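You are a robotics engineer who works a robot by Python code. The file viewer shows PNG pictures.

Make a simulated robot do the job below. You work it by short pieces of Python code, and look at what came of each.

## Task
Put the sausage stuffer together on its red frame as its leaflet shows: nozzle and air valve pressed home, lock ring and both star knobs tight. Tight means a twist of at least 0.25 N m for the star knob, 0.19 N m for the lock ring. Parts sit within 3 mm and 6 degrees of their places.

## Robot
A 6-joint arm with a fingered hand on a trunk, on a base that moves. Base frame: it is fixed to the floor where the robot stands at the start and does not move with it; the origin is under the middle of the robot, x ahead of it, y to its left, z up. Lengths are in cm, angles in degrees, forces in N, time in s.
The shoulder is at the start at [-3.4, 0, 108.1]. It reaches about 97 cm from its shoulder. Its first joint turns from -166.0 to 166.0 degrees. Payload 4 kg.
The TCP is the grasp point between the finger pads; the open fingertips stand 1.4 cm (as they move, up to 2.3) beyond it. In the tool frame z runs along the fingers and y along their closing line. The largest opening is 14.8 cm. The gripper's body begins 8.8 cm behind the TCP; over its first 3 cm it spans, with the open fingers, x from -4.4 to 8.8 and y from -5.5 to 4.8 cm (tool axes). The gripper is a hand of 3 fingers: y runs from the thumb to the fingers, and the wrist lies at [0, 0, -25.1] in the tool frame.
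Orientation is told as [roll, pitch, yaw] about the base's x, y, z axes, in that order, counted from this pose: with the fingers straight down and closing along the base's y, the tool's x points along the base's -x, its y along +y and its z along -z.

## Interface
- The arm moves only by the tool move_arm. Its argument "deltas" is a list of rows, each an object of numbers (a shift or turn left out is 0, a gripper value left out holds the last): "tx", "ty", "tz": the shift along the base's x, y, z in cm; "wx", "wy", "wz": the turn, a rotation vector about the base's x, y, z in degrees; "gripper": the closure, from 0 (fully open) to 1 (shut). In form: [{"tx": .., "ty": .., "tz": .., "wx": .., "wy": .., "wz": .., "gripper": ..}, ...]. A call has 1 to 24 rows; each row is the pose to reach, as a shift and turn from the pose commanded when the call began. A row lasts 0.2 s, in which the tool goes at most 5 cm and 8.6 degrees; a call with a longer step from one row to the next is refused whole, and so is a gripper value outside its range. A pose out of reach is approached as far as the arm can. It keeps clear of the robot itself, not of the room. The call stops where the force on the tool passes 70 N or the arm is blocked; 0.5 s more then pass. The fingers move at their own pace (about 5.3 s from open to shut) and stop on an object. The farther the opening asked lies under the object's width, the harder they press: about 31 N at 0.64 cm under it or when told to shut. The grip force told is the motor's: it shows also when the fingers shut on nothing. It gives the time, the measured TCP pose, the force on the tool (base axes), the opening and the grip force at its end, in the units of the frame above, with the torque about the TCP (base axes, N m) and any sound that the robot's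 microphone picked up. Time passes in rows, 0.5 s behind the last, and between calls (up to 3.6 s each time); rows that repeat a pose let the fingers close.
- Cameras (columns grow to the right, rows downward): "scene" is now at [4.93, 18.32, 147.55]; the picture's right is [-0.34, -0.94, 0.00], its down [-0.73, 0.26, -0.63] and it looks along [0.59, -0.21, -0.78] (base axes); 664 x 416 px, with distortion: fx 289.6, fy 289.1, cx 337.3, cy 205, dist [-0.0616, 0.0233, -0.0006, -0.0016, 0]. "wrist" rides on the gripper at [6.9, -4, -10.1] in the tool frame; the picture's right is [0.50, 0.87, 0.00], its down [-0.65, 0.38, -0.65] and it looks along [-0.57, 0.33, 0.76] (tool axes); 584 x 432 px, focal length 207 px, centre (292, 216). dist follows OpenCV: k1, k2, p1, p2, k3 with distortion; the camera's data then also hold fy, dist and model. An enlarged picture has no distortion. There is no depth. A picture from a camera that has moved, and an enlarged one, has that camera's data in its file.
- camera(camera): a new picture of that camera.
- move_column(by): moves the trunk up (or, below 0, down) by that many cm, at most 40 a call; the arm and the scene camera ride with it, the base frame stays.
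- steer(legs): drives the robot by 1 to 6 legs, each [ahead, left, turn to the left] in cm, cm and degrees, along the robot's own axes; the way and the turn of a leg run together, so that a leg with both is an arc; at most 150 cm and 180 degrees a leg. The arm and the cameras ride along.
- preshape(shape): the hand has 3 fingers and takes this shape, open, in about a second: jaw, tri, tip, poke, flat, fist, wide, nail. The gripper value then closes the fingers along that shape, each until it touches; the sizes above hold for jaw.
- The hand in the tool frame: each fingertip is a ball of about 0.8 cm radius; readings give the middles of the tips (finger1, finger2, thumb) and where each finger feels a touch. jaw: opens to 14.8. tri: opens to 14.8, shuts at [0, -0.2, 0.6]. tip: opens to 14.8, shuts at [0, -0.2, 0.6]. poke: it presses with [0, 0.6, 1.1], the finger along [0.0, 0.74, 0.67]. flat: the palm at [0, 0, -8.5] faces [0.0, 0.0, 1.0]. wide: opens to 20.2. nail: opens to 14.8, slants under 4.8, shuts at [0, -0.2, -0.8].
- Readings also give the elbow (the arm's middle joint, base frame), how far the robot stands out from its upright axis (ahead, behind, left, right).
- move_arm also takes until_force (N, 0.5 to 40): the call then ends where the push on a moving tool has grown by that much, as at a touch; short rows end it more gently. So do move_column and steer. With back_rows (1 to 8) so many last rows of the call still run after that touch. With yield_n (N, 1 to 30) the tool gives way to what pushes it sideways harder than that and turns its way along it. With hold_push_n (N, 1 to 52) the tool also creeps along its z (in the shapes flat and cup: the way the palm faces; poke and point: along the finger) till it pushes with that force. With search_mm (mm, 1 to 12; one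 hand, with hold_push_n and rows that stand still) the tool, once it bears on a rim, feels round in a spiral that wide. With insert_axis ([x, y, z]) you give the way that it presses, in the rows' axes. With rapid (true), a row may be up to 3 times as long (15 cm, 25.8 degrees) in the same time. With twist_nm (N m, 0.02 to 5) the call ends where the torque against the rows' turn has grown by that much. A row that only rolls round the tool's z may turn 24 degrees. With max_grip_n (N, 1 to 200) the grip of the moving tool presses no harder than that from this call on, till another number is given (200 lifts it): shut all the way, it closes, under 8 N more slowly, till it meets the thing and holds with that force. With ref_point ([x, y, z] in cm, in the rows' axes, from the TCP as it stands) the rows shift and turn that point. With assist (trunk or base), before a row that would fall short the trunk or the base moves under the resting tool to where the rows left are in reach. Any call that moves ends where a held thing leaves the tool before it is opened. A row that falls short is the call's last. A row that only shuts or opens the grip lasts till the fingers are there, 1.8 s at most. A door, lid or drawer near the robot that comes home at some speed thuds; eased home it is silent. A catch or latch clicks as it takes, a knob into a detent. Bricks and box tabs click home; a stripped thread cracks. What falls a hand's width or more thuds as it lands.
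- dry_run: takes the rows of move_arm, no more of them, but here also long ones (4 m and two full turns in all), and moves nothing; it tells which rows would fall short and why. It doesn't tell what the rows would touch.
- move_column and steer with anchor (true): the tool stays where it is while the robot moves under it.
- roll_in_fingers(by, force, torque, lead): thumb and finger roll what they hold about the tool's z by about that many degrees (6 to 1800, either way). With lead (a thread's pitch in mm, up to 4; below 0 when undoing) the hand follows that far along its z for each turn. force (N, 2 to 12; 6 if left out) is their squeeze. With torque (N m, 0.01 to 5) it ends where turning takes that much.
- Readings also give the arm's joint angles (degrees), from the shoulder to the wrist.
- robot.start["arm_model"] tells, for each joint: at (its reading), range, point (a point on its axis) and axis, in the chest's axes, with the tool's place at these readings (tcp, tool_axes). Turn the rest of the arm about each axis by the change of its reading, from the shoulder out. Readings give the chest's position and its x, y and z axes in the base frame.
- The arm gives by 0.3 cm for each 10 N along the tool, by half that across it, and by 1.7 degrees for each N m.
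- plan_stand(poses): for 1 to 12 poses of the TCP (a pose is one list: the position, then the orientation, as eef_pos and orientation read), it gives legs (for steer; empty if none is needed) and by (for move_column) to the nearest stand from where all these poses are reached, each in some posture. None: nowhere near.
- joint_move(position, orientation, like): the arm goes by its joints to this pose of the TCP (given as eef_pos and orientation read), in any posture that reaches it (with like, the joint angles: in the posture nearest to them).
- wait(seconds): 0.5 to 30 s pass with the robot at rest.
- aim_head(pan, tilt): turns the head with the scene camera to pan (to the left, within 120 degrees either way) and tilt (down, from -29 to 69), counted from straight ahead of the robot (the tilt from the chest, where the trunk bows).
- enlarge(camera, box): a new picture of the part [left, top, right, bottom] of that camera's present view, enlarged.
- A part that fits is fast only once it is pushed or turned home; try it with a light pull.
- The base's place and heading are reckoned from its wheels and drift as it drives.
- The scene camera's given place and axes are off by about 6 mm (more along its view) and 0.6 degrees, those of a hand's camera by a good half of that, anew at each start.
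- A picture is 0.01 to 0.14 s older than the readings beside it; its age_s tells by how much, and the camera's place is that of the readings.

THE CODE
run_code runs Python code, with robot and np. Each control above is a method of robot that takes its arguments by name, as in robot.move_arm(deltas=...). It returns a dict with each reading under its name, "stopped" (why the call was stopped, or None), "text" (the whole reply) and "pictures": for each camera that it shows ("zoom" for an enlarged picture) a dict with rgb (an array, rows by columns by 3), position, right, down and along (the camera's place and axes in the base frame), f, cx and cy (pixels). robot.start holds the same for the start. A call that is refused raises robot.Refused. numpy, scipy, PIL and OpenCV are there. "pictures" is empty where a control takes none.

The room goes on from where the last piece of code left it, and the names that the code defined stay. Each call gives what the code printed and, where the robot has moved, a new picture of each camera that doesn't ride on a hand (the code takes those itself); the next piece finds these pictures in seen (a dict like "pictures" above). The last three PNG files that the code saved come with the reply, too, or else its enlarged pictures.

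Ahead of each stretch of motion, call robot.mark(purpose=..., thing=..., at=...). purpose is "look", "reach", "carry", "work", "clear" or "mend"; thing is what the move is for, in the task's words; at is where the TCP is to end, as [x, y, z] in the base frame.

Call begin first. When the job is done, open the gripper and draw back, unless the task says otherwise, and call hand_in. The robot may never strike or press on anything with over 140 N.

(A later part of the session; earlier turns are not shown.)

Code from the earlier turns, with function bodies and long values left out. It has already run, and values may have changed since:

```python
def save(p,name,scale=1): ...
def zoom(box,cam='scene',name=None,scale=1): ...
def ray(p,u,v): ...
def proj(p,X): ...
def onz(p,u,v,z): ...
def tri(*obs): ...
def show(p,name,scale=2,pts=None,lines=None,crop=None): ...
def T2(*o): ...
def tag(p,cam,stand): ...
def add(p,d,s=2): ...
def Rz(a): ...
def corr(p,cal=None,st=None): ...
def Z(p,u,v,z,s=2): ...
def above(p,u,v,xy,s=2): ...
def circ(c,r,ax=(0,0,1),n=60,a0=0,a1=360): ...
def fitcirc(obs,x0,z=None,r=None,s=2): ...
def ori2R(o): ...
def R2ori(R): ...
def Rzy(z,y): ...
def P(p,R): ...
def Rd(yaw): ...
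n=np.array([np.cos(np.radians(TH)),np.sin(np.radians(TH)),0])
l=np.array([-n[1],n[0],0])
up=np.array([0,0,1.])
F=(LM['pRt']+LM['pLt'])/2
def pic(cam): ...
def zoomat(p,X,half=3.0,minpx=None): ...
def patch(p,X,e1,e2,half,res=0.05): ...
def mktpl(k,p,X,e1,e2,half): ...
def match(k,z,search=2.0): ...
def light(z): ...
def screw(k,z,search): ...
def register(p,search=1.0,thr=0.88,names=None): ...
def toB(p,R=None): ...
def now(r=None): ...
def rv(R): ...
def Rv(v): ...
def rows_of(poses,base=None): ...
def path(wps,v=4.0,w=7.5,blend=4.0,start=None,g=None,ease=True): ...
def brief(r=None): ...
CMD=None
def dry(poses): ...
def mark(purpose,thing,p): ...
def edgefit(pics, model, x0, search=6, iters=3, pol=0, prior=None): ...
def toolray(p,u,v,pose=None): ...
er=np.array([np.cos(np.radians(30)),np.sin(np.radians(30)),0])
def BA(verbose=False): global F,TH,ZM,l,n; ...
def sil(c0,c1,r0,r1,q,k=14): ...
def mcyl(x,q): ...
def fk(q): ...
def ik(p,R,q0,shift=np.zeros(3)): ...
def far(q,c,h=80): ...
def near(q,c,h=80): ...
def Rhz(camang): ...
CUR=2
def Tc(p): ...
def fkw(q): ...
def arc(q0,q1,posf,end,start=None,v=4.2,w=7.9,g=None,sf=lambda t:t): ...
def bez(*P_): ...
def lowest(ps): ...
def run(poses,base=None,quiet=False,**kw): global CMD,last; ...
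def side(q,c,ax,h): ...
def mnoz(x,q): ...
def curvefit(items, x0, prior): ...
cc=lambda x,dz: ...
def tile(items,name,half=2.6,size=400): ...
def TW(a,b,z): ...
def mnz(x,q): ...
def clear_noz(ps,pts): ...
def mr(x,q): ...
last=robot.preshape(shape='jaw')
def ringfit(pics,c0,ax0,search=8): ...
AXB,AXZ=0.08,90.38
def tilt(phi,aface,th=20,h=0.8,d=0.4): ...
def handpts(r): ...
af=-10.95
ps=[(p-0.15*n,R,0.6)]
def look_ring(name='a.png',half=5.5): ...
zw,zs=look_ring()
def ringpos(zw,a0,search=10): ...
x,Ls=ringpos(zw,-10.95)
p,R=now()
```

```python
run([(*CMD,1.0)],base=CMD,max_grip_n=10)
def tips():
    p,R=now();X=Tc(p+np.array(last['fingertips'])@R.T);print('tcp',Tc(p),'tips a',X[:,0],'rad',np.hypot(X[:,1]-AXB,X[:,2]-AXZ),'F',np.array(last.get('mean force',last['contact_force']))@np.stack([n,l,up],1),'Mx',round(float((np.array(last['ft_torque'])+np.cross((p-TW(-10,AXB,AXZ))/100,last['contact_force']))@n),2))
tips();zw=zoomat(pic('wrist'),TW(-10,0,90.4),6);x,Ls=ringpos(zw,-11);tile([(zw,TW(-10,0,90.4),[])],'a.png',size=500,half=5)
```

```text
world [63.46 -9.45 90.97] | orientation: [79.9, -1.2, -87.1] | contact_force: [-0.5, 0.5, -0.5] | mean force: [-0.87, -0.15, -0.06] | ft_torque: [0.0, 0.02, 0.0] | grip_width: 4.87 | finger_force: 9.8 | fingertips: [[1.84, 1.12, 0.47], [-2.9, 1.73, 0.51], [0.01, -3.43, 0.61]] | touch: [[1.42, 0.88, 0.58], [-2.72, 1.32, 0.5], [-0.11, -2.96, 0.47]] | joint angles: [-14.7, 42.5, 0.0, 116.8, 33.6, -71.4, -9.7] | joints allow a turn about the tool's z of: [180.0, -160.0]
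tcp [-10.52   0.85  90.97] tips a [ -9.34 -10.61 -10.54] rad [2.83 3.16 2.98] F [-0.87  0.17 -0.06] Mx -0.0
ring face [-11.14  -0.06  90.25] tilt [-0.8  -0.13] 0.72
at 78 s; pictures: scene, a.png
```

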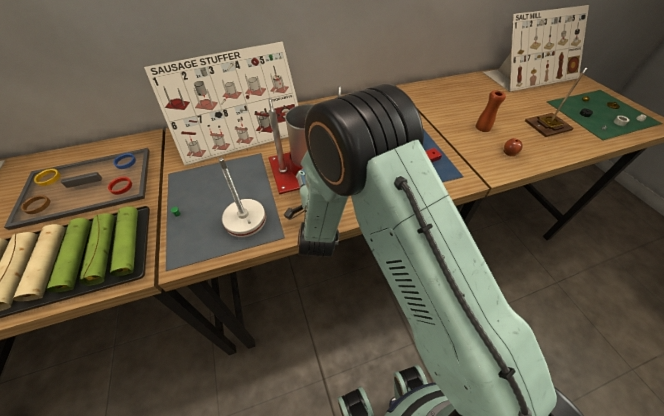

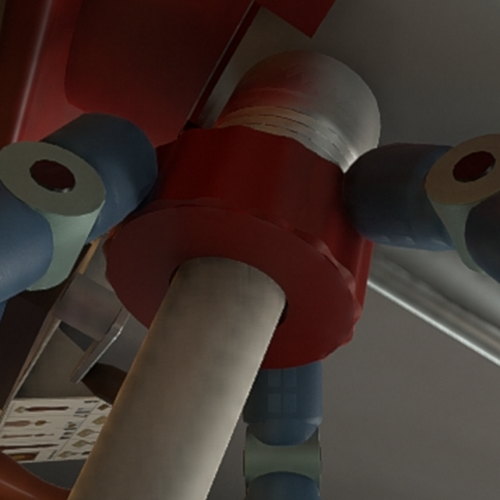

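```python
mark('work','lock ring',tilt(65,-10.2)[0]);AXB=0.04
run([tilt(-60,a) for a in np.arange(-10.8,-9.55,0.15)],base=CMD,until_force=4.5);tips()
zw=zoomat(pic('wrist'),TW(-10,0,90.4),6);x,Ls=ringpos(zw,Tc(now()[0])[0]-0.55);tile([(zw,TW(-10,0,90.4),[])],'a.png',size=500,half=5);show(pic('wrist'),'b.png',1.2)
```

```text
world [63.49 -9.44 90.91] | orientation: [79.9, -1.2, -87.1] | contact_force: [-1.9, 0.2, -0.1] | ft_torque: [0.0, 0.01, -0.01] | grip_width: 4.9 | finger_force: 10.1 | fingertips: [[1.84, 1.12, 0.47], [-3.01, 1.74, 0.45], [0.08, -3.52, 0.52]] | touch: [[1.43, 0.85, 0.56], [-2.72, 1.18, 0.52], [-0.11, -2.92, 0.55]] | joint angles: [-14.7, 42.5, 0.0, 116.6, 33.7, -71.3, -9.8] | joints allow a turn about the tool's z of: [180.0, -160.0] | stopped in row 4: the force on the tool changed by as much as was asked; the commanded pose now lies on the row's line, as far along as the tool got
tcp [-10.49   0.85  90.91] tips a [ -9.31 -10.66 -10.59] rad [2.83 3.17 3.14] F [-1.71  0.85 -0.1 ] Mx -0.0
ring face [-10.98  -0.25  90.54] tilt [-2.08 -4.6 ] 0.53
at 79 s; pictures: scene, a.png, b.png
```

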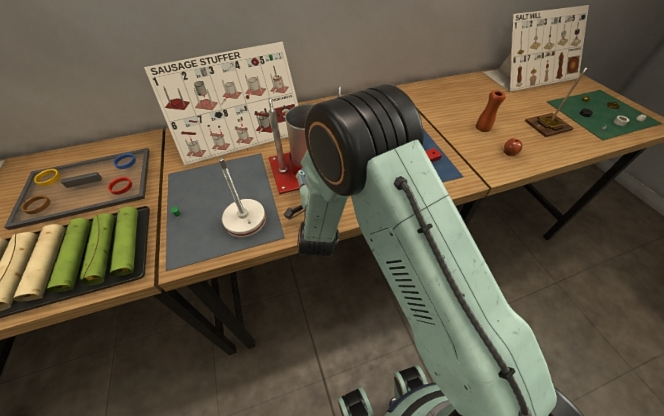

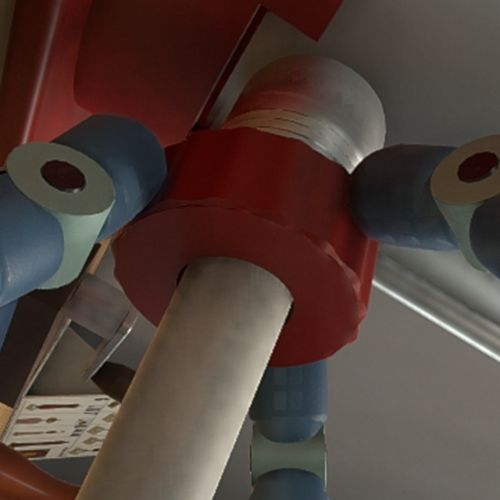

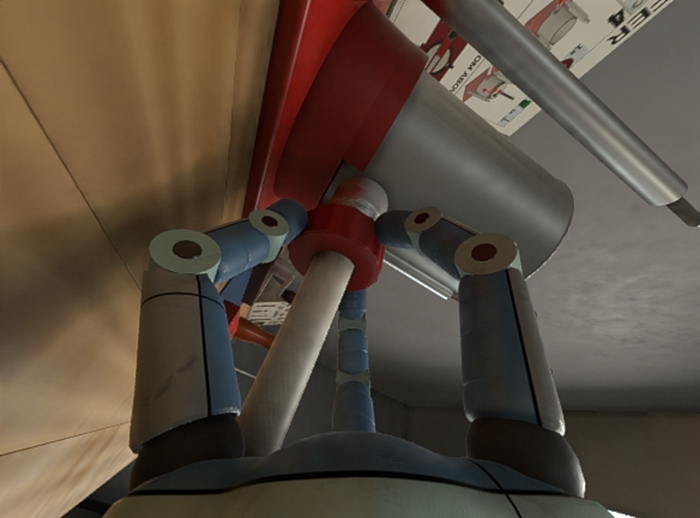

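```python
run([tilt(-60,-10.72)],base=tilt(-60,-10.9));tips()
zw=tag(zoom([150,300,270,410],'wrist'),'wrist',CUR);p,R=now();q=corr(zw)
print('nozzle tip in tool',R.T@(TW(-20.15,0.1,90.4)-p))
show(q,'a.png',1.3,lines=[circ(TW(-20.15,0.1,90.4),0.88,n)])
```

```text
world [63.54 -9.44 90.91] | orientation: [79.9, -1.2, -87.1] | contact_force: [-5.4, -0.6, 0.2] | ft_torque: [0.02, -0.03, -0.01] | grip_width: 4.9 | finger_force: 9.9 | fingertips: [[1.84, 1.12, 0.47], [-3.01, 1.74, 0.45], [0.08, -3.52, 0.52]] | touch: [[1.38, 0.82, 0.51], [-2.8, 1.14, 0.53], [-0.13, -2.88, 0.42]] | joint angles: [-14.6, 42.5, 0.0, 116.5, 33.6, -71.2, -9.8] | joints allow a turn about the tool's z of: [180.0, -160.0]
tcp [-10.44   0.84  90.91] tips a [ -9.26 -10.62 -10.54] rad [2.82 3.18 3.14] F [-5.27  1.34  0.2 ] Mx 0.0
nozzle tip in tool [-3.58 -2.16 -8.8 ]
at 80 s; pictures: scene, a.png
```

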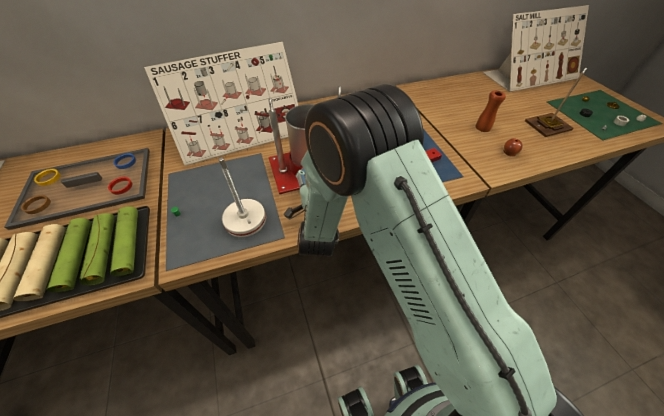

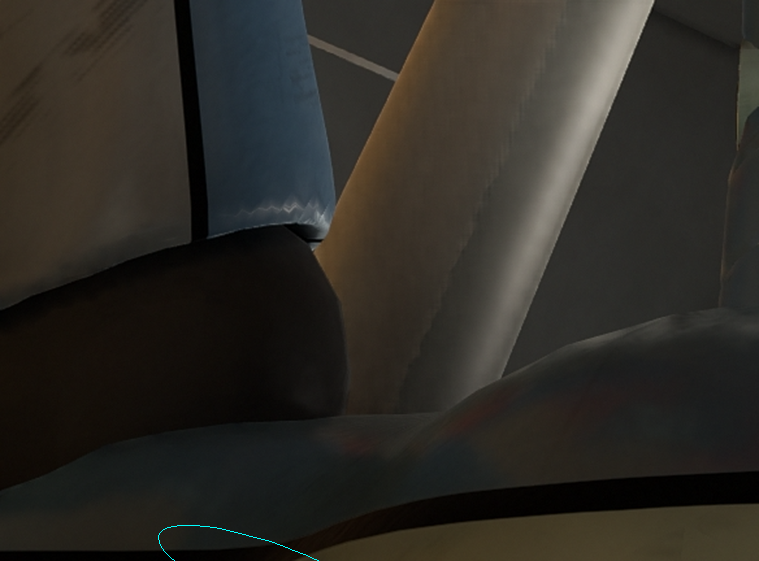

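```python
tilt.__defaults__=(26,0.0,0.35)
for phi in (-80,-75,-70,-65,70,80,85,90,95):
    p,R=tilt(phi,-10.0);X=p+handpts(4.35)@R.T;print(phi,X[:,2].min().round(2),X[:,2].argmin(),Tc(X)[:,1].max().round(1),ik(p,R,[0,40,0,110,0,-80,60+phi])[0])
mark('mend','lock ring',tilt(-70,-11)[0])
ps=[(*tilt(-60,-10.98,20,.8,.4),None),(*tilt(-60,-10.98,20,.8,.4),0.56),(*tilt(-65,-11.05,23,.4,.37),0.53),(*tilt(-70,-11.0),0.53),(*tilt(-70,-11.0),0.53)]
run(ps,base=CMD);tips()
zw=zoomat(pic('wrist'),TW(-10,0,90.4),6);x,Ls=ringpos(zw,-11);tile([(zw,TW(-10,0,90.4),Ls)],'a.png',size=500,half=5)
```

```text
-80 83.1 57 14.9 [-19.1  48.3  -0.  108.5  45.8 -77.6 -33.4]
-75 84.13 57 14.7 [-18.9  46.7   0.  109.3  45.7 -74.9 -29.4]
-70 84.58 17 14.5 [-18.6  45.1   0.  110.2  45.5 -72.1 -25.3]
-65 84.9 15 14.7 [-18.1  43.5  -0.  111.1  45.  -69.3 -21.2]
70 84.58 10 3.0 [ 11.4  43.9   0.  113.3 -38.2 -71.6 141.8]
80 84.07 10 2.3 [ 12.   47.1  -0.  111.6 -38.8 -77.4 150.1]
85 83.89 10 1.9 [ 12.2  48.8  -0.  110.8 -38.8 -80.3 154.1]
90 83.75 10 1.6 [ 12.2  50.4  -0.  109.9 -38.5 -83.  158. ]
95 83.66 10 1.9 [ 12.1  52.    0.  109.  -38.  -85.8 162. ]
world [63.45 -8.45 91.06] | orientation: [81.0, -11.7, -92.6] | contact_force: [0.5, -0.7, 0.4] | ft_torque: [-0.02, 0.01, -0.01] | grip_width: 6.86 | finger_force: 0.1 | fingertips: [[3.61, 2.09, 0.55], [-3.58, 2.16, 0.54], [-0.03, -4.32, 0.65]] | joint angles: [-18.8, 44.6, 0.0, 111.9, 45.5, -72.9, -24.5] | joints allow a turn about the tool's z of: [190.0, -140.0]
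tcp [-10.18   1.79  91.06] tips a [ -7.85 -10.57 -10.56] rad [5.38 3.7  3.71] F [ 0.22 -0.83  0.4 ] Mx -0.0
ring face [-11.01  -0.14  90.38] tilt [-0.95 -3.24] 0.58
at 82 s; pictures: scene, a.png
```

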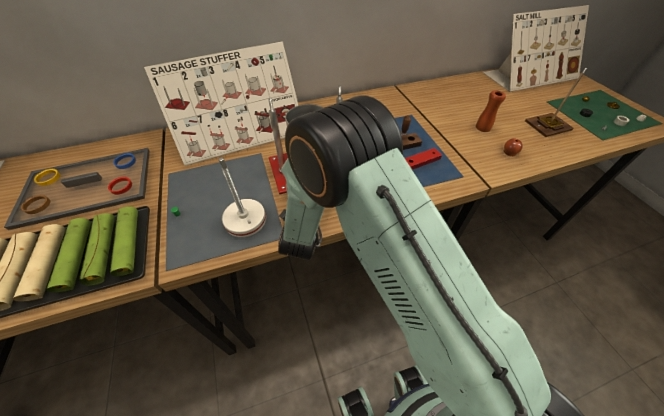

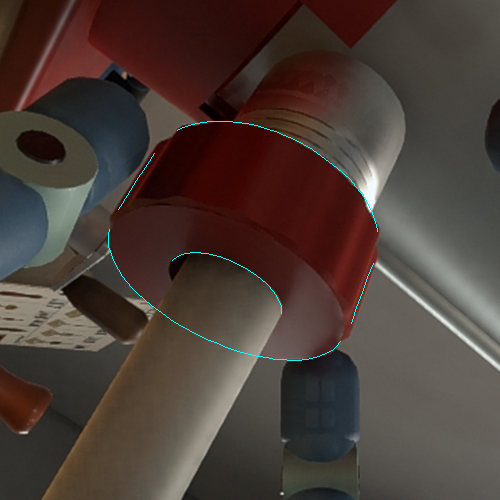

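```python
AXB=0.0
run([tilt(-70,-11.02),(*tilt(-70,-11.02),1.0)],max_grip_n=10);tips()
```

```text
world [63.32 -8.72 91.07] | orientation: [81.1, -11.6, -92.6] | contact_force: [-0.5, 0.4, 0.6] | ft_torque: [0.01, 0.01, 0.03] | grip_width: 4.84 | finger_force: 10.3 | fingertips: [[1.33, 0.89, 0.48], [-2.86, 1.74, 0.53], [0.04, -3.63, 0.59]] | touch: [[1.0, 0.71, 0.62], [-2.67, 1.26, 0.44], [-0.2, -3.13, 0.5]] | joint angles: [-18.8, 44.6, 0.0, 112.4, 45.3, -73.2, -24.1] | joints allow a turn about the tool's z of: [190.0, -140.0]
tcp [-10.39   1.58  91.07] tips a [ -9.26 -10.62 -10.64] rad [2.96 3.04 3.06] F [-0.33  0.55  0.6 ] Mx 0.02
at 84 s; pictures: scene
```

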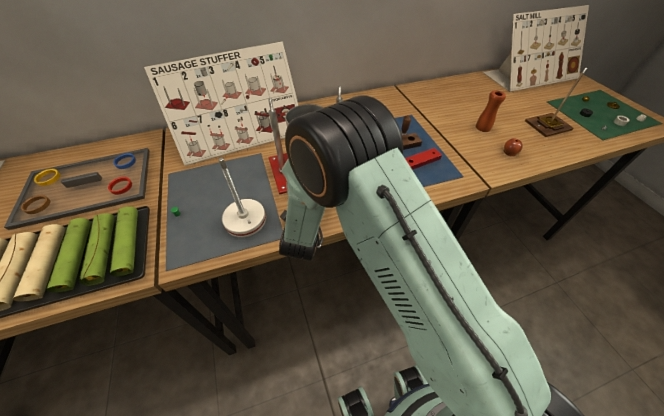

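```python
mark('work','lock ring',tilt(72,-10.2)[0])
run([tilt(-70,a) for a in np.arange(-10.85,-9.55,0.15)],base=CMD,until_force=4.5);tips()
zw=zoomat(pic('wrist'),TW(-10,0,90.4),6);x,Ls=ringpos(zw,Tc(now()[0])[0]-0.62);tile([(zw,TW(-10,0,90.4),[])],'a.png',size=500,half=5)
```

```text
world [63.59 -8.7  90.95] | orientation: [81.1, -11.6, -92.6] | contact_force: [-2.1, -0.3, 1.3] | ft_torque: [-0.01, -0.04, 0.01] | grip_width: 4.83 | finger_force: 10.0 | fingertips: [[1.41, 0.85, 0.4], [-3.04, 1.74, 0.44], [0.04, -3.63, 0.59]] | touch: [[0.88, 0.63, 0.69], [-2.85, 1.2, 0.61], [-0.14, -3.08, 0.44]] | joint angles: [-18.7, 44.6, 0.0, 111.7, 45.4, -72.8, -24.5] | joints allow a turn about the tool's z of: [190.0, -140.0] | stopped in row 5: the force on the tool changed by as much as was asked; the commanded pose now lies on the row's line, as far along as the tool got
tcp [-10.13   1.51  90.95] tips a [ -9.05 -10.51 -10.38] rad [2.92 3.05 3.16] F [-2.07  0.46  1.3 ] Mx -0.01
ring face [-10.72  -0.25  90.42] tilt [-0.54 -1.41] 0.34
at 86 s; pictures: scene, a.png
```

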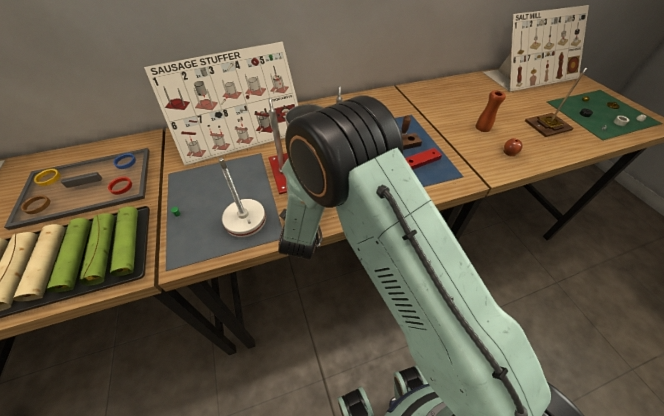

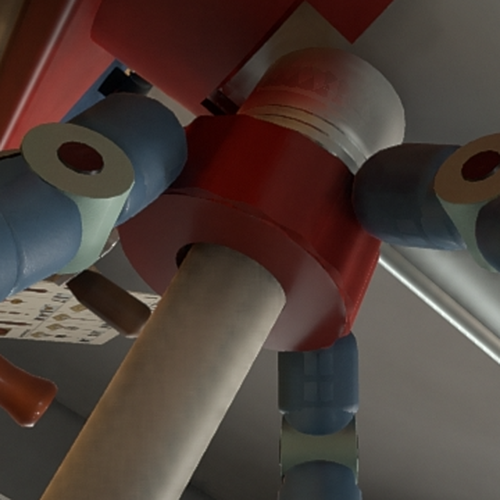

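```python
AXZ=90.41
N=18;ps=[tilt(-70+142*(i+1)/N,-10.58+0.14*(i+1)/N) for i in range(N)]
run(ps,twist_nm=0.3);tips()
zw,zs=look_ring();x,Ls=ringpos(zw,Tc(now()[0])[0]-0.62)
```

```text
world [ 65.07 -11.44  90.97] | orientation: [-78.8, 45.8, 143.0] | contact_force: [-0.7, -0.9, -1.4] | ft_torque: [-0.02, 0.03, -0.04] | grip_width: 4.73 | finger_force: 10.2 | fingertips: [[1.47, 0.65, 0.48], [-3.06, 1.58, 0.52], [0.04, -3.63, 0.59]] | touch: [[0.79, 0.49, 0.72], [-2.93, 1.1, 0.6], [-0.17, -3.12, 0.57]] | joint angles: [11.6, 44.3, 0.0, 113.9, -38.0, -73.3, 142.9] | joints allow a turn about the tool's z of: [30.0, -310.0]
tcp [-9.71 -1.58 90.97] tips a [ -8.59 -10.06  -9.96] rad [2.91 2.86 3.21] F [-0.97 -0.6  -1.4 ] Mx 0.02
ring face [-10.53   0.08  90.4 ] tilt [1.99 2.41] 0.9
at 90 s; pictures: scene, a.png
```

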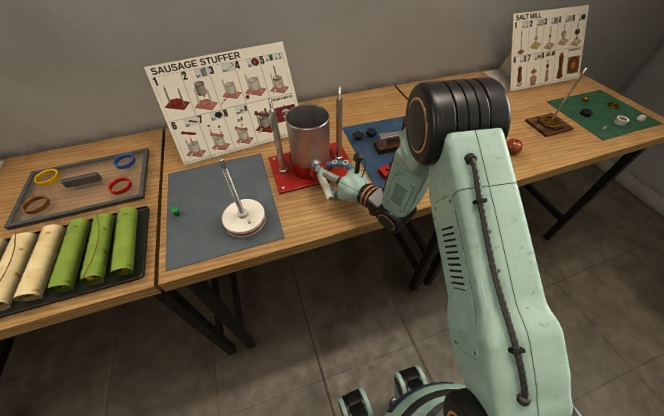

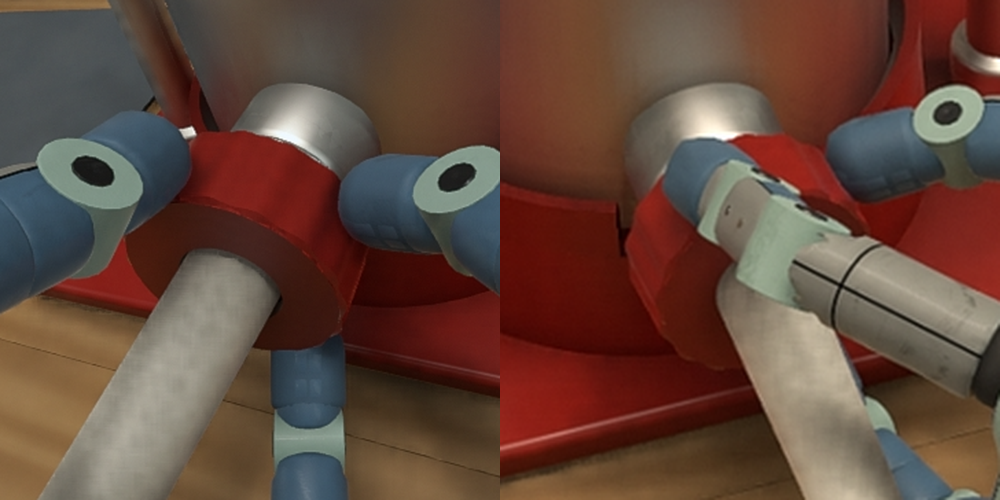

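```python
run([tilt(72,a) for a in np.arange(-10.2,-9.45,0.14)],until_force=4.5);tips()
def ringpos2(pics,a0,search=8):
    def m(x,q):
        c=TW(*x[:3]);ax=n+x[3]*l+x[4]*up;ax=ax/np.linalg.norm(ax);sd=side(q,c,ax,50)
        return [circ(c,2.45,ax,n=40,a0=sd['a1']+35,a1=sd['a0']+325),circ(c+2.08*ax,2.47,ax,n=30,**side(q,c,ax,62)),circ(c,1.17,ax,n=14,**side(q,c,ax,80))]+sil(c+.3*ax,c+1.8*ax,2.5,2.5,q,5)
    x,e=edgefit(pics,m,[a0,AXB,AXZ,0,0],search=search,prior=[1,.03,.03,.01,.01]);print('ring face',x[:3],'tilt',np.degrees(x[3:]),e)
    tile([(z,TW(-9.5,0,90.4),m(x,corr(z))) for z in pics],'a.png',size=450,half=5);return x
zw,zs=look_ring();x=ringpos2([zw,zs],Tc(now()[0])[0]-0.62)
```

```text
world [ 65.36 -11.68  90.89] | orientation: [-78.7, 46.1, 142.9] | contact_force: [-1.1, -0.6, -0.9] | ft_torque: [-0.05, -0.05, -0.09] | grip_width: 4.72 | finger_force: 9.8 | fingertips: [[1.31, 0.7, 0.39], [-3.06, 1.58, 0.52], [0.04, -3.63, 0.59]] | touch: [[0.83, 0.43, 0.71], [-2.88, 1.14, 0.64], [-0.18, -3.05, 0.5]] | joint angles: [11.7, 44.5, 0.0, 113.3, -38.0, -73.0, 142.8] | joints allow a turn about the tool's z of: [20.0, -310.0] | stopped in row 5: the force on the tool changed by as much as was asked; the commanded pose now lies on the row's line, as far along as the tool got
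tcp [-9.52 -1.9  90.89] tips a [-8.53 -9.86 -9.76] rad [3.13 3.04 3.02] F [-1.24 -0.18 -0.9 ] Mx -0.05
ring face [-10.29  -0.06  90.17] tilt [-0.07  1.1 ] 0.68
at 91 s; pictures: scene, a.png
```

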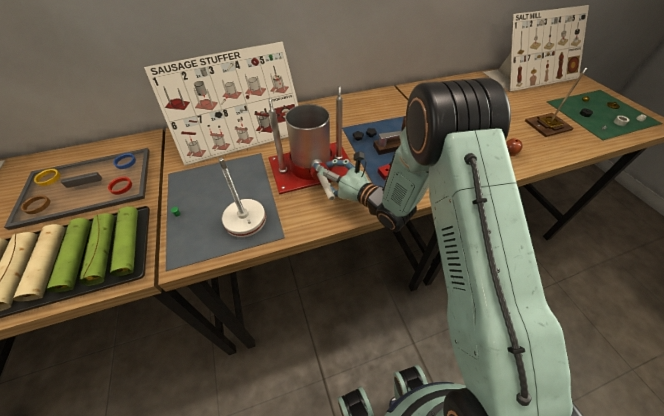

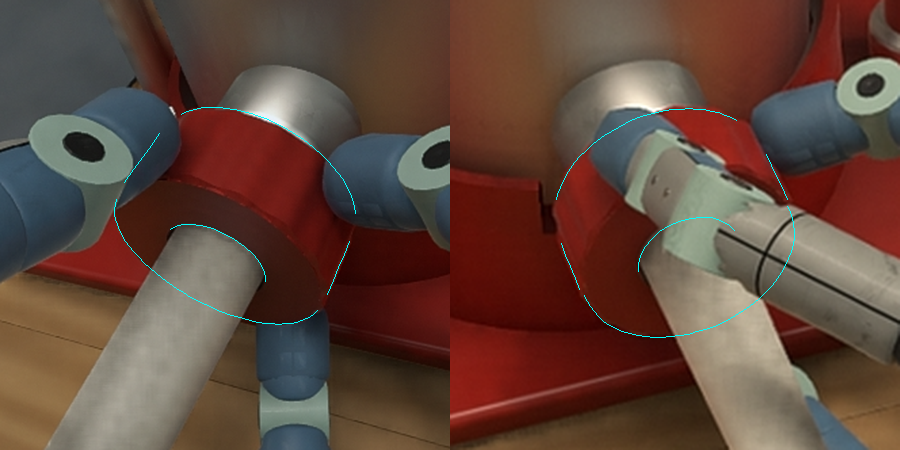

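```python
AXZ=90.37
def back(phi0,af,phi1=-70,grip=12):
    N=int(np.ceil(abs(phi0-phi1)/8.0));p,R=now()
    ps=[(p,R,0.53)]+[(*tilt(phi0+(phi1-phi0)*(i+1)/N,af-0.5*np.sin(np.pi*(i+1)/N)),0.53) for i in range(N)]
    run(ps,quiet=True);tips()
back(72,-10.27)
zw=zoomat(pic('wrist'),TW(-10,0,90.4),6);x=ringpos2([zw],-10.27)
```

```text
tcp [-9.64  1.78 90.95] tips a [ -7.2  -10.02 -10.08] rad [5.45 3.62 3.78] F [0.9  0.41 0.8 ] Mx 0.0
ring face [-10.07  -0.12  90.33] tilt [0.28 0.28] 0.37
at 96 s; pictures: scene, a.png
```

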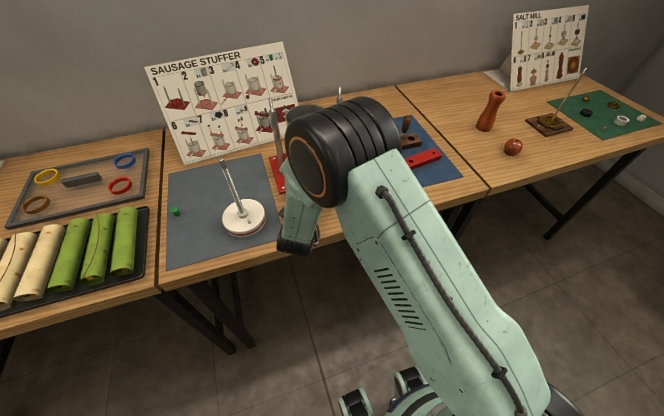

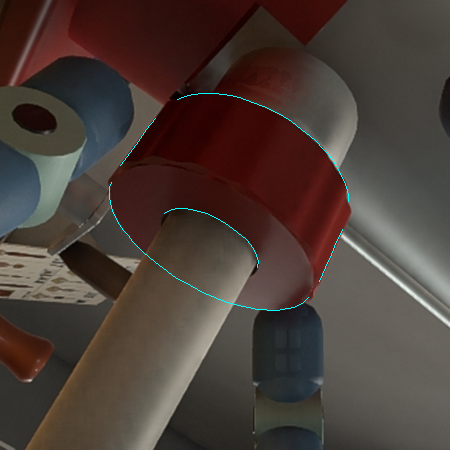

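```python
def stroke(af,lead=0.12,grip=18,tw=0.2,phi0=-70,phi1=72):
    run([tilt(phi0,af),(*tilt(phi0,af),1.0)],max_grip_n=grip,quiet=True);tips();print(last.get('touch'),last['finger_force'])
    if len(last.get('touch') or [])<3 or any(t is None for t in last['touch']): return
    N=24;run([tilt(phi0+(phi1-phi0)*(i+1)/N,af+0.05+lead*(i+1)/N) for i in range(N)],twist_nm=tw);tips()
AXB=-0.03
stroke(-10.1)
zw,zs=look_ring();x=ringpos2([zw,zs],Tc(now()[0])[0]-0.62)
```

```text
tcp [-9.32  1.77 91.12] tips a [-8.88 -9.45 -9.65] rad [2.64 2.93 2.71] F [1.12 2.14 4.  ] Mx 0.03
[[0.35, 0.14, 0.4], [-2.17, 1.41, 0.68], [-0.35, -2.92, 0.47]] 18.0
world [ 65.68 -11.64  90.98] | orientation: [-78.7, 45.5, 143.0] | contact_force: [5.9, -0.5, 3.3] | ft_torque: [-0.04, 0.12, -0.17] | grip_width: 4.48 | finger_force: 17.7 | fingertips: [[0.63, 0.35, 0.18], [-2.37, 1.56, 0.55], [-0.02, -3.36, 0.37]] | touch: [[0.18, -0.03, 0.51], [-2.36, 1.12, 0.93], [-0.37, -3.02, 0.45]] | joint angles: [11.8, 44.4, 0.0, 112.8, -38.5, -72.5, 143.9] | joints allow a turn about the tool's z of: [20.0, -310.0]
tcp [-9.21 -1.97 90.98] tips a [-8.73 -9.28 -9.6 ] rad [2.61 2.63 2.91] F [ 5.35 -2.54  3.3 ] Mx -0.04
ring face [-9.67  0.07 90.24] tilt [0.2  0.91] 1.09
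at 106 s; pictures: scene, a.png
```

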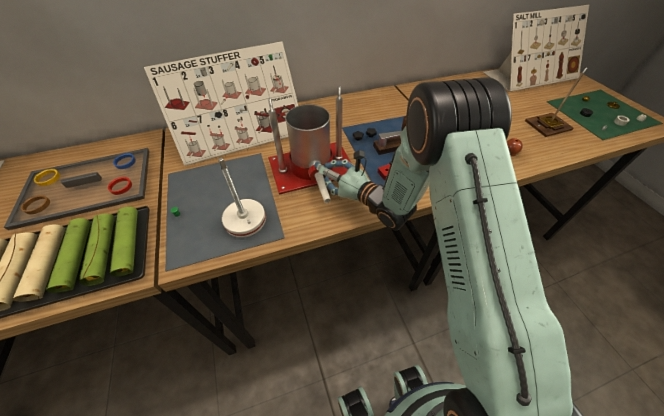

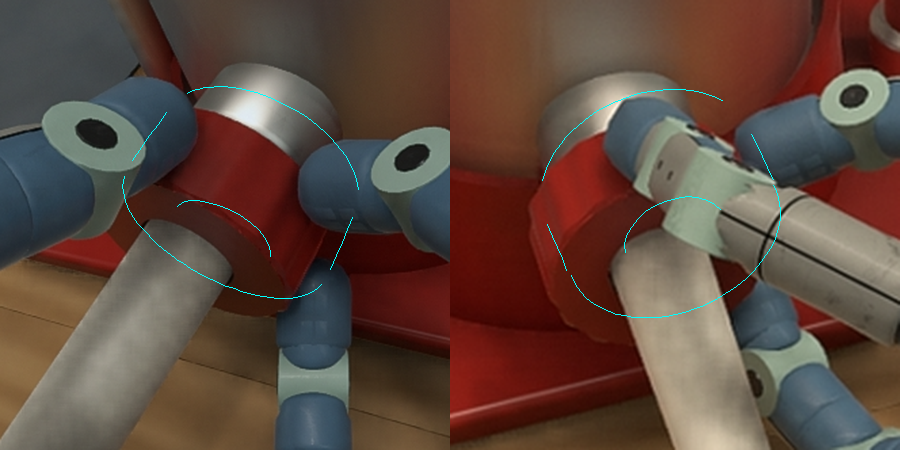

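```python
s=pic('scene');z=zoomat(s,TW(-8,0,93),16);q=corr(z)
show(q,'a.png',2,lines=[circ(F+up*103.06,5.82),circ(TW(-20.15,0.1,90.4),0.88,n)],crop=(120,0,560,415));show(pic('wrist'),'b.png',1.5)
```

```text
at 106 s; pictures: a.png, b.png
```

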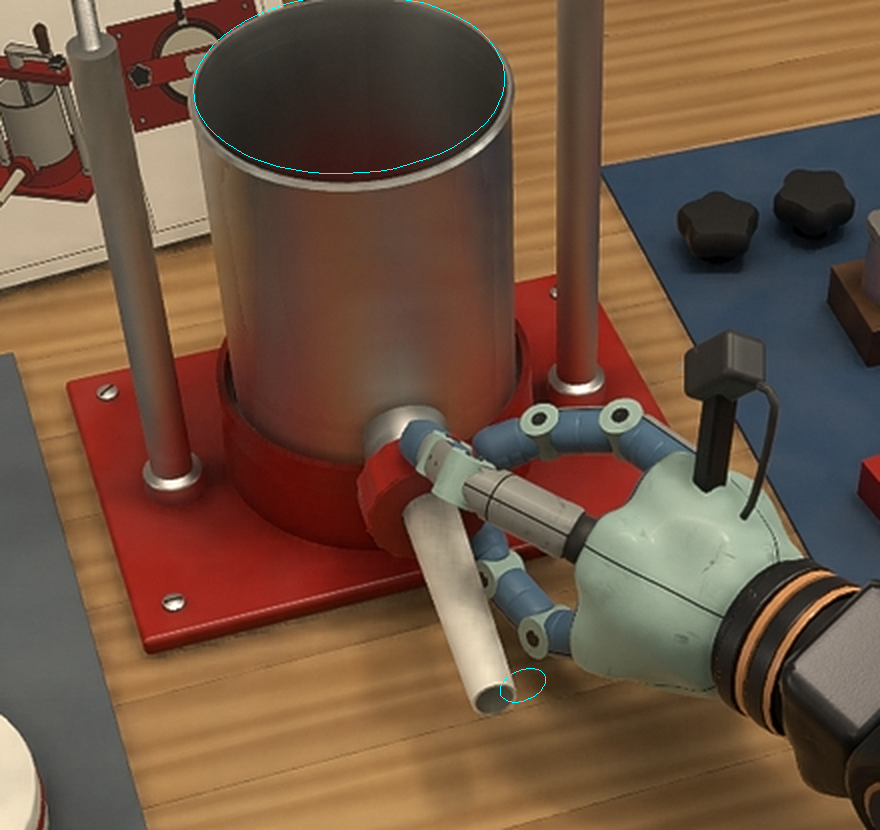

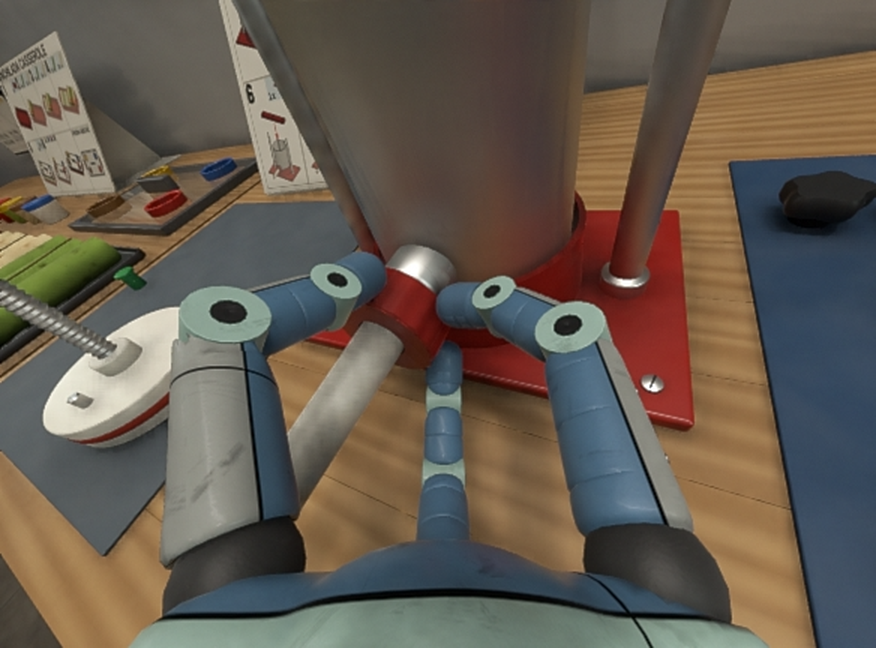

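```python
p,R=now();run([(p,R,0.53)]);tips()
def survey(a0,yaw0=0,name='a.png',use_w=True):
    s=pic('scene');w=pic('wrist');zs=zoomat(s,TW(-14,0,90.4),8);zw=zoomat(w,TW(-12,0,90.4),7);zc=zoomat(s,TW(0,0,103),8)
    c,e=edgefit([zc],lambda x,q:[circ(TW(x[0],x[1],103.06),5.82)],[0,0],search=8);print('rim',c,e)
    def m(x,q):
        ax=Rz(x[2])@n;o=TW(c[0],x[0],x[1]);f=o+x[3]*ax;sd=side(q,f,ax,50)
        L=sil(f-ax*0.8,o-18.6*ax,1.07,0.91,q)+[circ(f,2.45,ax,n=40,a0=sd['a1']+35,a1=sd['a0']+325),circ(f+2.08*ax,2.47,ax,n=30,**side(q,f,ax,62)),circ(f,1.17,ax,n=14,**side(q,f,ax,80))]
        if q['cam']=='scene': L+=[circ(o-20.15*ax,0.7,ax,n=30)]
        return L
    pics=[zs,zw] if use_w else [zs]
    x,e=edgefit(pics,m,[c[1],90.38,yaw0,a0],search=14,iters=5,prior=[.02,.03,3,1]);print('b,z,yaw,face',x,e,'ring at',Tc(TW(c[0],x[0],x[1])+x[3]*(Rz(x[2])@n)))
    tile([(z,TW(-13,0,90.4),m(x,corr(z))) for z in pics],name,size=500,half=7);return c,x
c,x=survey(-10.1,-3)
```

```text
world [ 65.79 -11.76  91.13] | orientation: [-78.4, 45.2, 142.9] | contact_force: [-0.2, -0.3, 0.5] | mean force: [0.16, -0.33, 0.15] | ft_torque: [-0.02, -0.02, 0.02] | grip_width: 6.96 | finger_force: 0.0 | fingertips: [[3.6, 2.17, 0.61], [-3.68, 1.99, 0.64], [-0.04, -4.36, 0.58]] | joint angles: [11.8, 44.3, 0.0, 112.8, -38.3, -72.1, 144.2] | joints allow a turn about the tool's z of: [20.0, -310.0]
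tcp [-9.15 -2.13 91.13] tips a [-6.78 -9.56 -9.54] rad [5.75 3.47 3.85] F [ 0.03 -0.37  0.15] Mx -0.03
rim [-0.31  0.06] 0.15
b,z,yaw,face [  0.05  90.55  -3.52 -10.24] 0.68 ring at [-10.53   0.67  90.55]
at 109 s; pictures: scene, a.png
```

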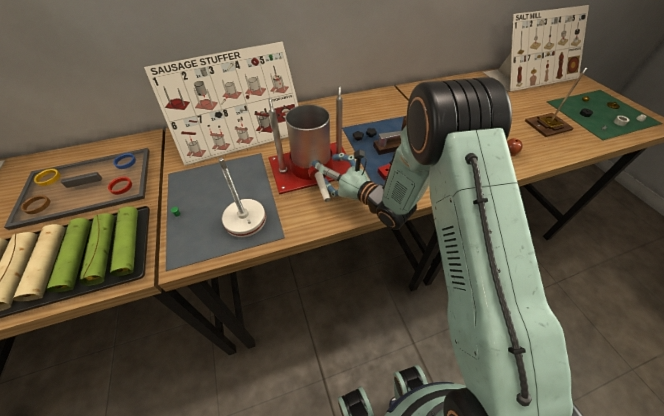

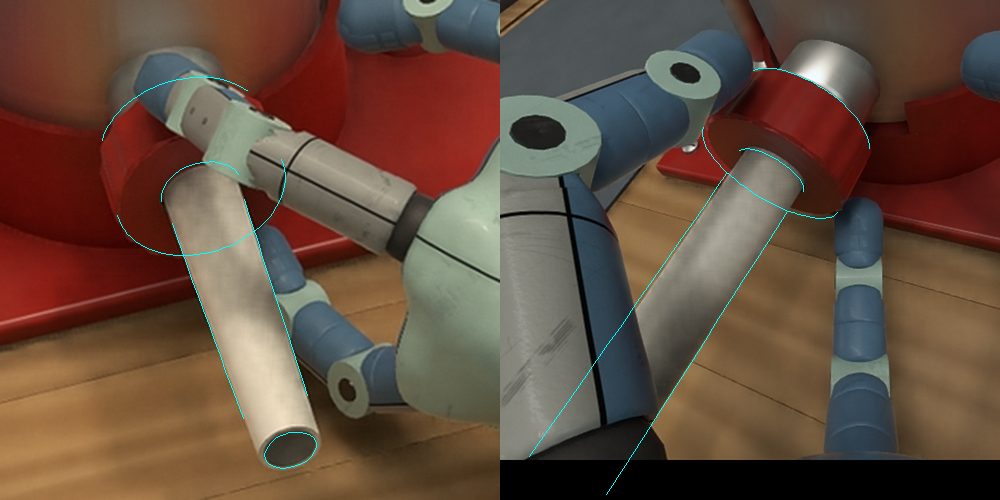

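```python
tilt.__defaults__=(24.5,0.5,0.35);AXB,AXZ=0.03,90.40
def tl(phi,af,yaw=0):
    p,R=tilt(phi,af);Q=Rz(yaw);return Q@(p-F)+F,Q@R
def back(phi0,af,yaw=0,phi1=-67,opened=False):
    N=int(np.ceil(abs(phi0-phi1)/7.8))
    if not opened: run([(*CMD,0.53)],base=CMD,quiet=True)
    p,R=now();p0,R0_=tl(phi0,af,yaw);dp=p-p0;dw=rv(R@R0_.T);ps=[]
    for i in range(N):
        t=(i+1)/N;q=tl(phi0+(phi1-phi0)*t,af-0.5*np.sin(np.pi*t),yaw);k=max(0,1-t*4);ps.append((q[0]+dp*k,Rv(dw*k)@q[1],0.53))
    run(ps,quiet=True);tips()
mark('work','lock ring',tl(-67,-10.4,-3.5)[0])
back(72,-10.42,-3.5,opened=True);print(Tc(CMD[0]))
def wring(a0,yaw0,b0=None):
    zw=zoomat(pic('wrist'),TW(-11,0,90.4),6.5)
    def m(x,q):
        ax=Rz(x[2])@n;o=TW(0,x[0],x[1]);f=o+x[3]*ax;sd=side(q,f,ax,50)
        return sil(f-ax*0.8,o-14*ax,1.07,1.0,q)+[circ(f,2.45,ax,n=40,a0=sd['a1']+35,a1=sd['a0']+325),circ(f+2.08*ax,2.47,ax,n=30,**side(q,f,ax,62)),circ(f,1.17,ax,n=14,**side(q,f,ax,80))]+sil(f+.3*ax,f+1.8*ax,2.5,2.5,q,5)
    x,e=edgefit([zw],m,[AXB,AXZ,yaw0,a0],search=14,iters=5,prior=[.02,.03,3,1]);print('b,z,yaw,face',x,e,'ring at',Tc(TW(0,x[0],x[1])+x[3]*(Rz(x[2])@n)))
    tile([(zw,TW(-9.5,0,90.4),m(x,corr(zw)))],'a.png',size=450,half=5);return x
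x=wring(-10.4,-3.5)
```

```text
tcp [-10.13   2.14  90.69] tips a [ -7.68 -10.62 -10.6 ] rad [5.6  3.02 4.25] F [ 0.2   0.25 -0.5 ] Mx 0.0
[-9.77  1.81 90.9 ]
b,z,yaw,face [  0.02  90.53  -2.74 -10.33] 0.46 ring at [-10.32   0.52  90.53]
at 112 s; pictures: scene, a.png
```

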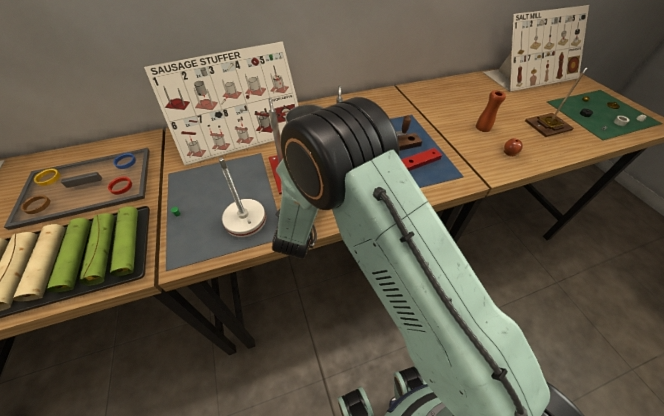

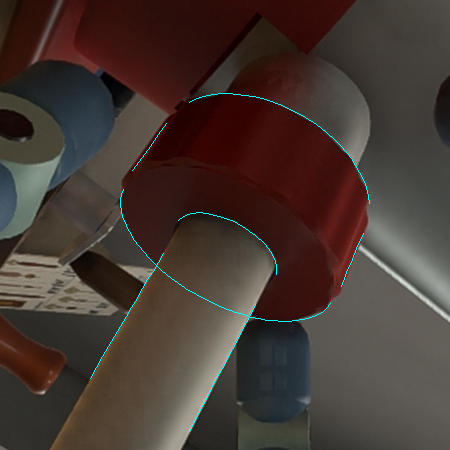

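```python
AXZ=90.42
run([tl(-67,-10.35,-3),(*tl(-67,-10.35,-3),1.0)],max_grip_n=10);tips();print(Tc(CMD[0]))
x=wring(-10.35,-3)
```

```text
world [64.07 -8.27 90.97] | orientation: [80.8, -8.5, -93.9] | contact_force: [0.2, 3.1, 0.9] | ft_torque: [-0.01, 0.02, 0.04] | grip_width: 4.9 | finger_force: 9.8 | fingertips: [[1.87, 1.07, 0.61], [-2.84, 1.73, 0.49], [-0.07, -3.49, 0.56]] | touch: [[1.51, 0.78, 0.67], [-2.55, 1.34, 0.55], [-0.07, -3.01, 0.51]] | joint angles: [-18.9, 45.0, 0.0, 110.2, 46.8, -72.0, -22.4] | joints allow a turn about the tool's z of: [190.0, -150.0]
tcp [-9.53  1.75 90.97] tips a [-8.01 -9.89 -9.78] rad [3.44 2.75 3.16] F [1.28 2.83 0.9 ] Mx -0.0
[-9.72  1.72 90.92]
b,z,yaw,face [  0.03  90.47  -3.07 -10.18] 0.41 ring at [-10.16   0.57  90.47]
at 115 s; pictures: scene, a.png
```

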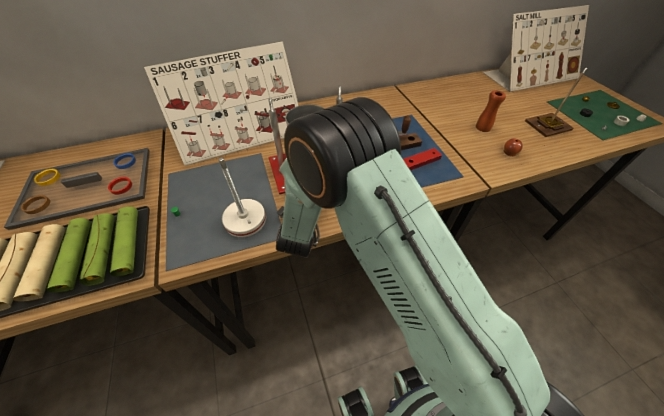

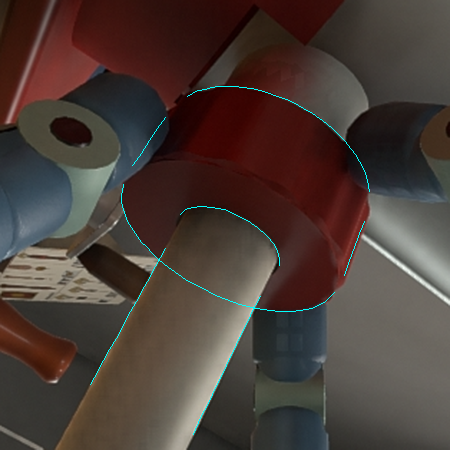

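```python
def turn(af,lead=0.1,yaw0=0,yaw1=0,tw=0.17,phi0=-67,phi1=72,N=22):
    ps=[]
    for i in range(N):
        t=(i+1)/N;ph=phi0+(phi1-phi0)*t;ps.append(tl(ph,af+lead*t,np.interp(ph,[-35,35],[yaw0,yaw1])))
    run(ps,base=CMD,twist_nm=tw);tips();print('cmd',Tc(CMD[0]))
mark('work','lock ring',tl(72,-10.2)[0])
turn(-10.35,0.15,-3,0)
c,x=survey(-10.0,0)
```

```text
world [ 65.08 -11.12  90.78] | orientation: [-78.9, 45.7, 141.2] | contact_force: [-0.2, 0.0, -1.8] | ft_torque: [-0.07, -0.02, -0.06] | grip_width: 4.91 | finger_force: 9.9 | fingertips: [[1.84, 1.0, 0.48], [-2.84, 1.68, 0.63], [-0.01, -3.62, 0.46]] | touch: [[1.38, 0.64, 0.71], [-2.72, 1.17, 0.65], [-0.3, -3.05, 0.45]] | joint angles: [10.3, 44.5, 0.0, 114.2, -34.8, -73.3, 142.1] | joints allow a turn about the tool's z of: [30.0, -310.0]
tcp [-9.59 -1.28 90.78] tips a [-8.3  -9.71 -9.89] rad [3.07 2.96 3.11] F [-0.19  0.07 -1.8 ] Mx -0.05
cmd [-9.64 -1.19 90.82]
rim [-0.28  0.03] 0.11
b,z,yaw,face [ 0.02 90.27 -0.46 -9.9 ] 0.52 ring at [-10.19   0.1   90.27]
at 120 s; pictures: scene, a.png
```

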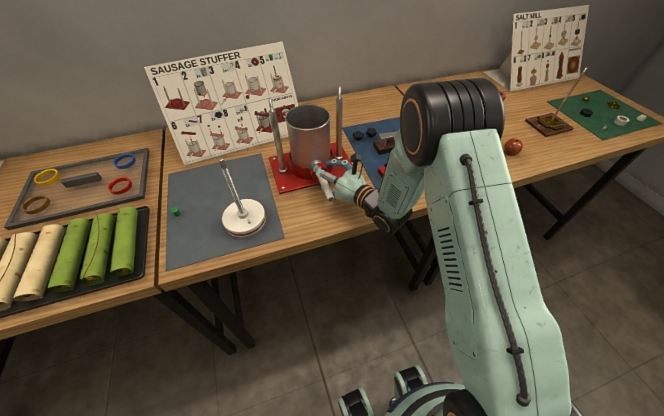

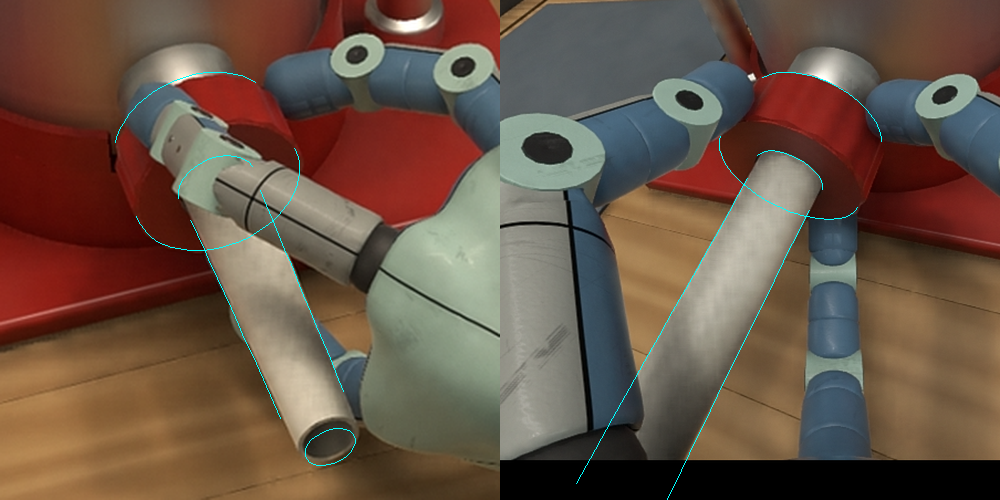

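```python
def gauge(a0=-10.15,name='a.png'):
    s=pic('scene');zs=zoomat(s,TW(-14,0,90.4),8)
    def m(x,q):
        ax=Rz(x[0])@n;o=TW(0,0.04,90.38);f=o+x[1]*ax;sd=side(q,f,ax,50)
        return sil(f-ax*2,o-18.6*ax,1.05,0.91,q)+[circ(f,2.47,ax,n=30,a0=150,a1=260),circ(f+2.08*ax,2.47,ax,n=15,a0=-15,a1=25),circ(o+x[2]*ax,0.88,ax,n=20,a0=100,a1=250)]
    x,e=edgefit([zs],m,[-0.3,a0,-20.25],search=6,iters=4);print('yaw,face,tip',x,e,'face to tip',round(x[1]-x[2],2))
    tile([(zs,TW(-14,0,90.4),m(x,corr(zs)))],name,size=550,half=7);return x
g3=gauge()
back(72,-10.25,-0.3);print(Tc(CMD[0]))
x=wring(-10.2,-0.3)
```

```text
yaw,face,tip [ -0.35 -10.42 -20.23] 0.28 face to tip 9.81
tcp [-9.56  1.3  90.97] tips a [-7.16 -9.89 -9.91] rad [4.99 3.9  3.76] F [-0.04 -0.09  0.1 ] Mx 0.01
[-9.69  1.26 90.92]
b,z,yaw,face [  0.02  90.57   0.42 -10.15] 0.48 ring at [-10.15  -0.05  90.57]
at 125 s; pictures: scene, a.png
```

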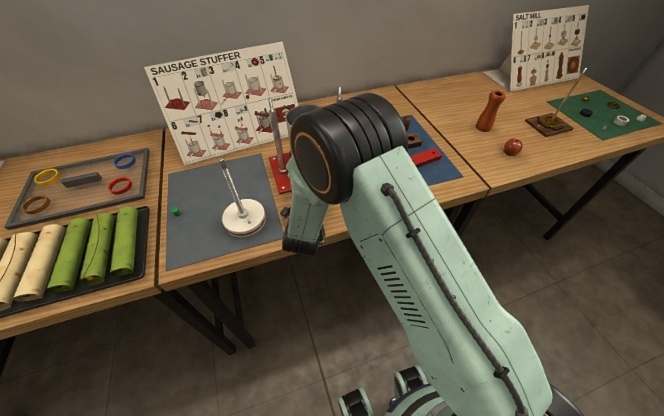

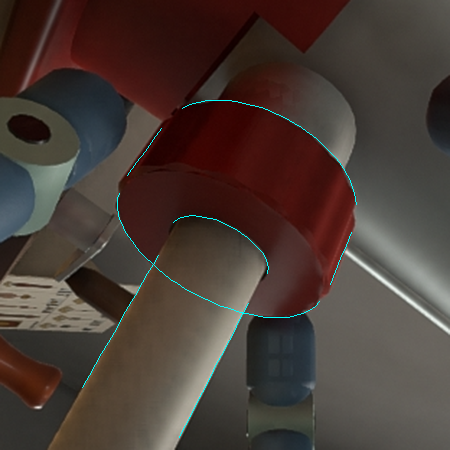

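```python
run([tl(-67,-10.33,-0.2),(*tl(-67,-10.33,-0.2),1.0)],base=CMD,max_grip_n=11);tips()
if len(last['touch'])==3 and all(t is not None for t in last['touch']):
    turn(-10.28,0.17,-0.2,0);g4=gauge()
```

```text
world [64.16 -8.66 90.96] | orientation: [80.1, -8.7, -91.3] | contact_force: [0.9, 2.0, -0.2] | ft_torque: [0.05, -0.01, 0.03] | grip_width: 4.88 | finger_force: 10.7 | fingertips: [[1.72, 1.05, 0.46], [-3.09, 1.74, 0.53], [-0.01, -3.49, 0.52]] | touch: [[1.3, 0.72, 0.67], [-2.63, 1.39, 0.51], [-0.13, -3.0, 0.5]] | joint angles: [-17.5, 44.1, 0.0, 111.9, 42.9, -71.0, -21.2] | joints allow a turn about the tool's z of: [190.0, -150.0]
tcp [-9.58  1.35 90.96] tips a [-8.32 -9.85 -9.86] rad [3.06 3.06 3.06] F [ 1.55  1.56 -0.2 ] Mx 0.03
world [ 65.12 -11.12  90.85] | orientation: [-80.2, 46.2, 141.0] | contact_force: [0.7, -1.5, 1.1] | ft_torque: [0.03, -0.04, -0.06] | grip_width: 4.81 | finger_force: 11.0 | fingertips: [[1.67, 1.11, 0.52], [-3.06, 1.69, 0.58], [-0.03, -3.47, 0.64]] | touch: [[1.2, 0.93, 0.67], [-2.68, 1.42, 0.54], [-0.14, -2.84, 0.46]] | joint angles: [10.5, 45.1, 0.0, 113.8, -35.5, -74.4, 141.7] | joints allow a turn about the tool's z of: [30.0, -310.0]
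tcp [-9.56 -1.29 90.85] tips a [-8.25 -9.74 -9.74] rad [3.   3.03 3.03] F [ 0.13 -1.65  1.1 ] Mx 0.01
cmd [-9.55 -1.19 90.82]
yaw,face,tip [ -0.78 -10.3  -20.23] 0.32 face to tip 9.93
at 132 s; pictures: scene, a.png
```

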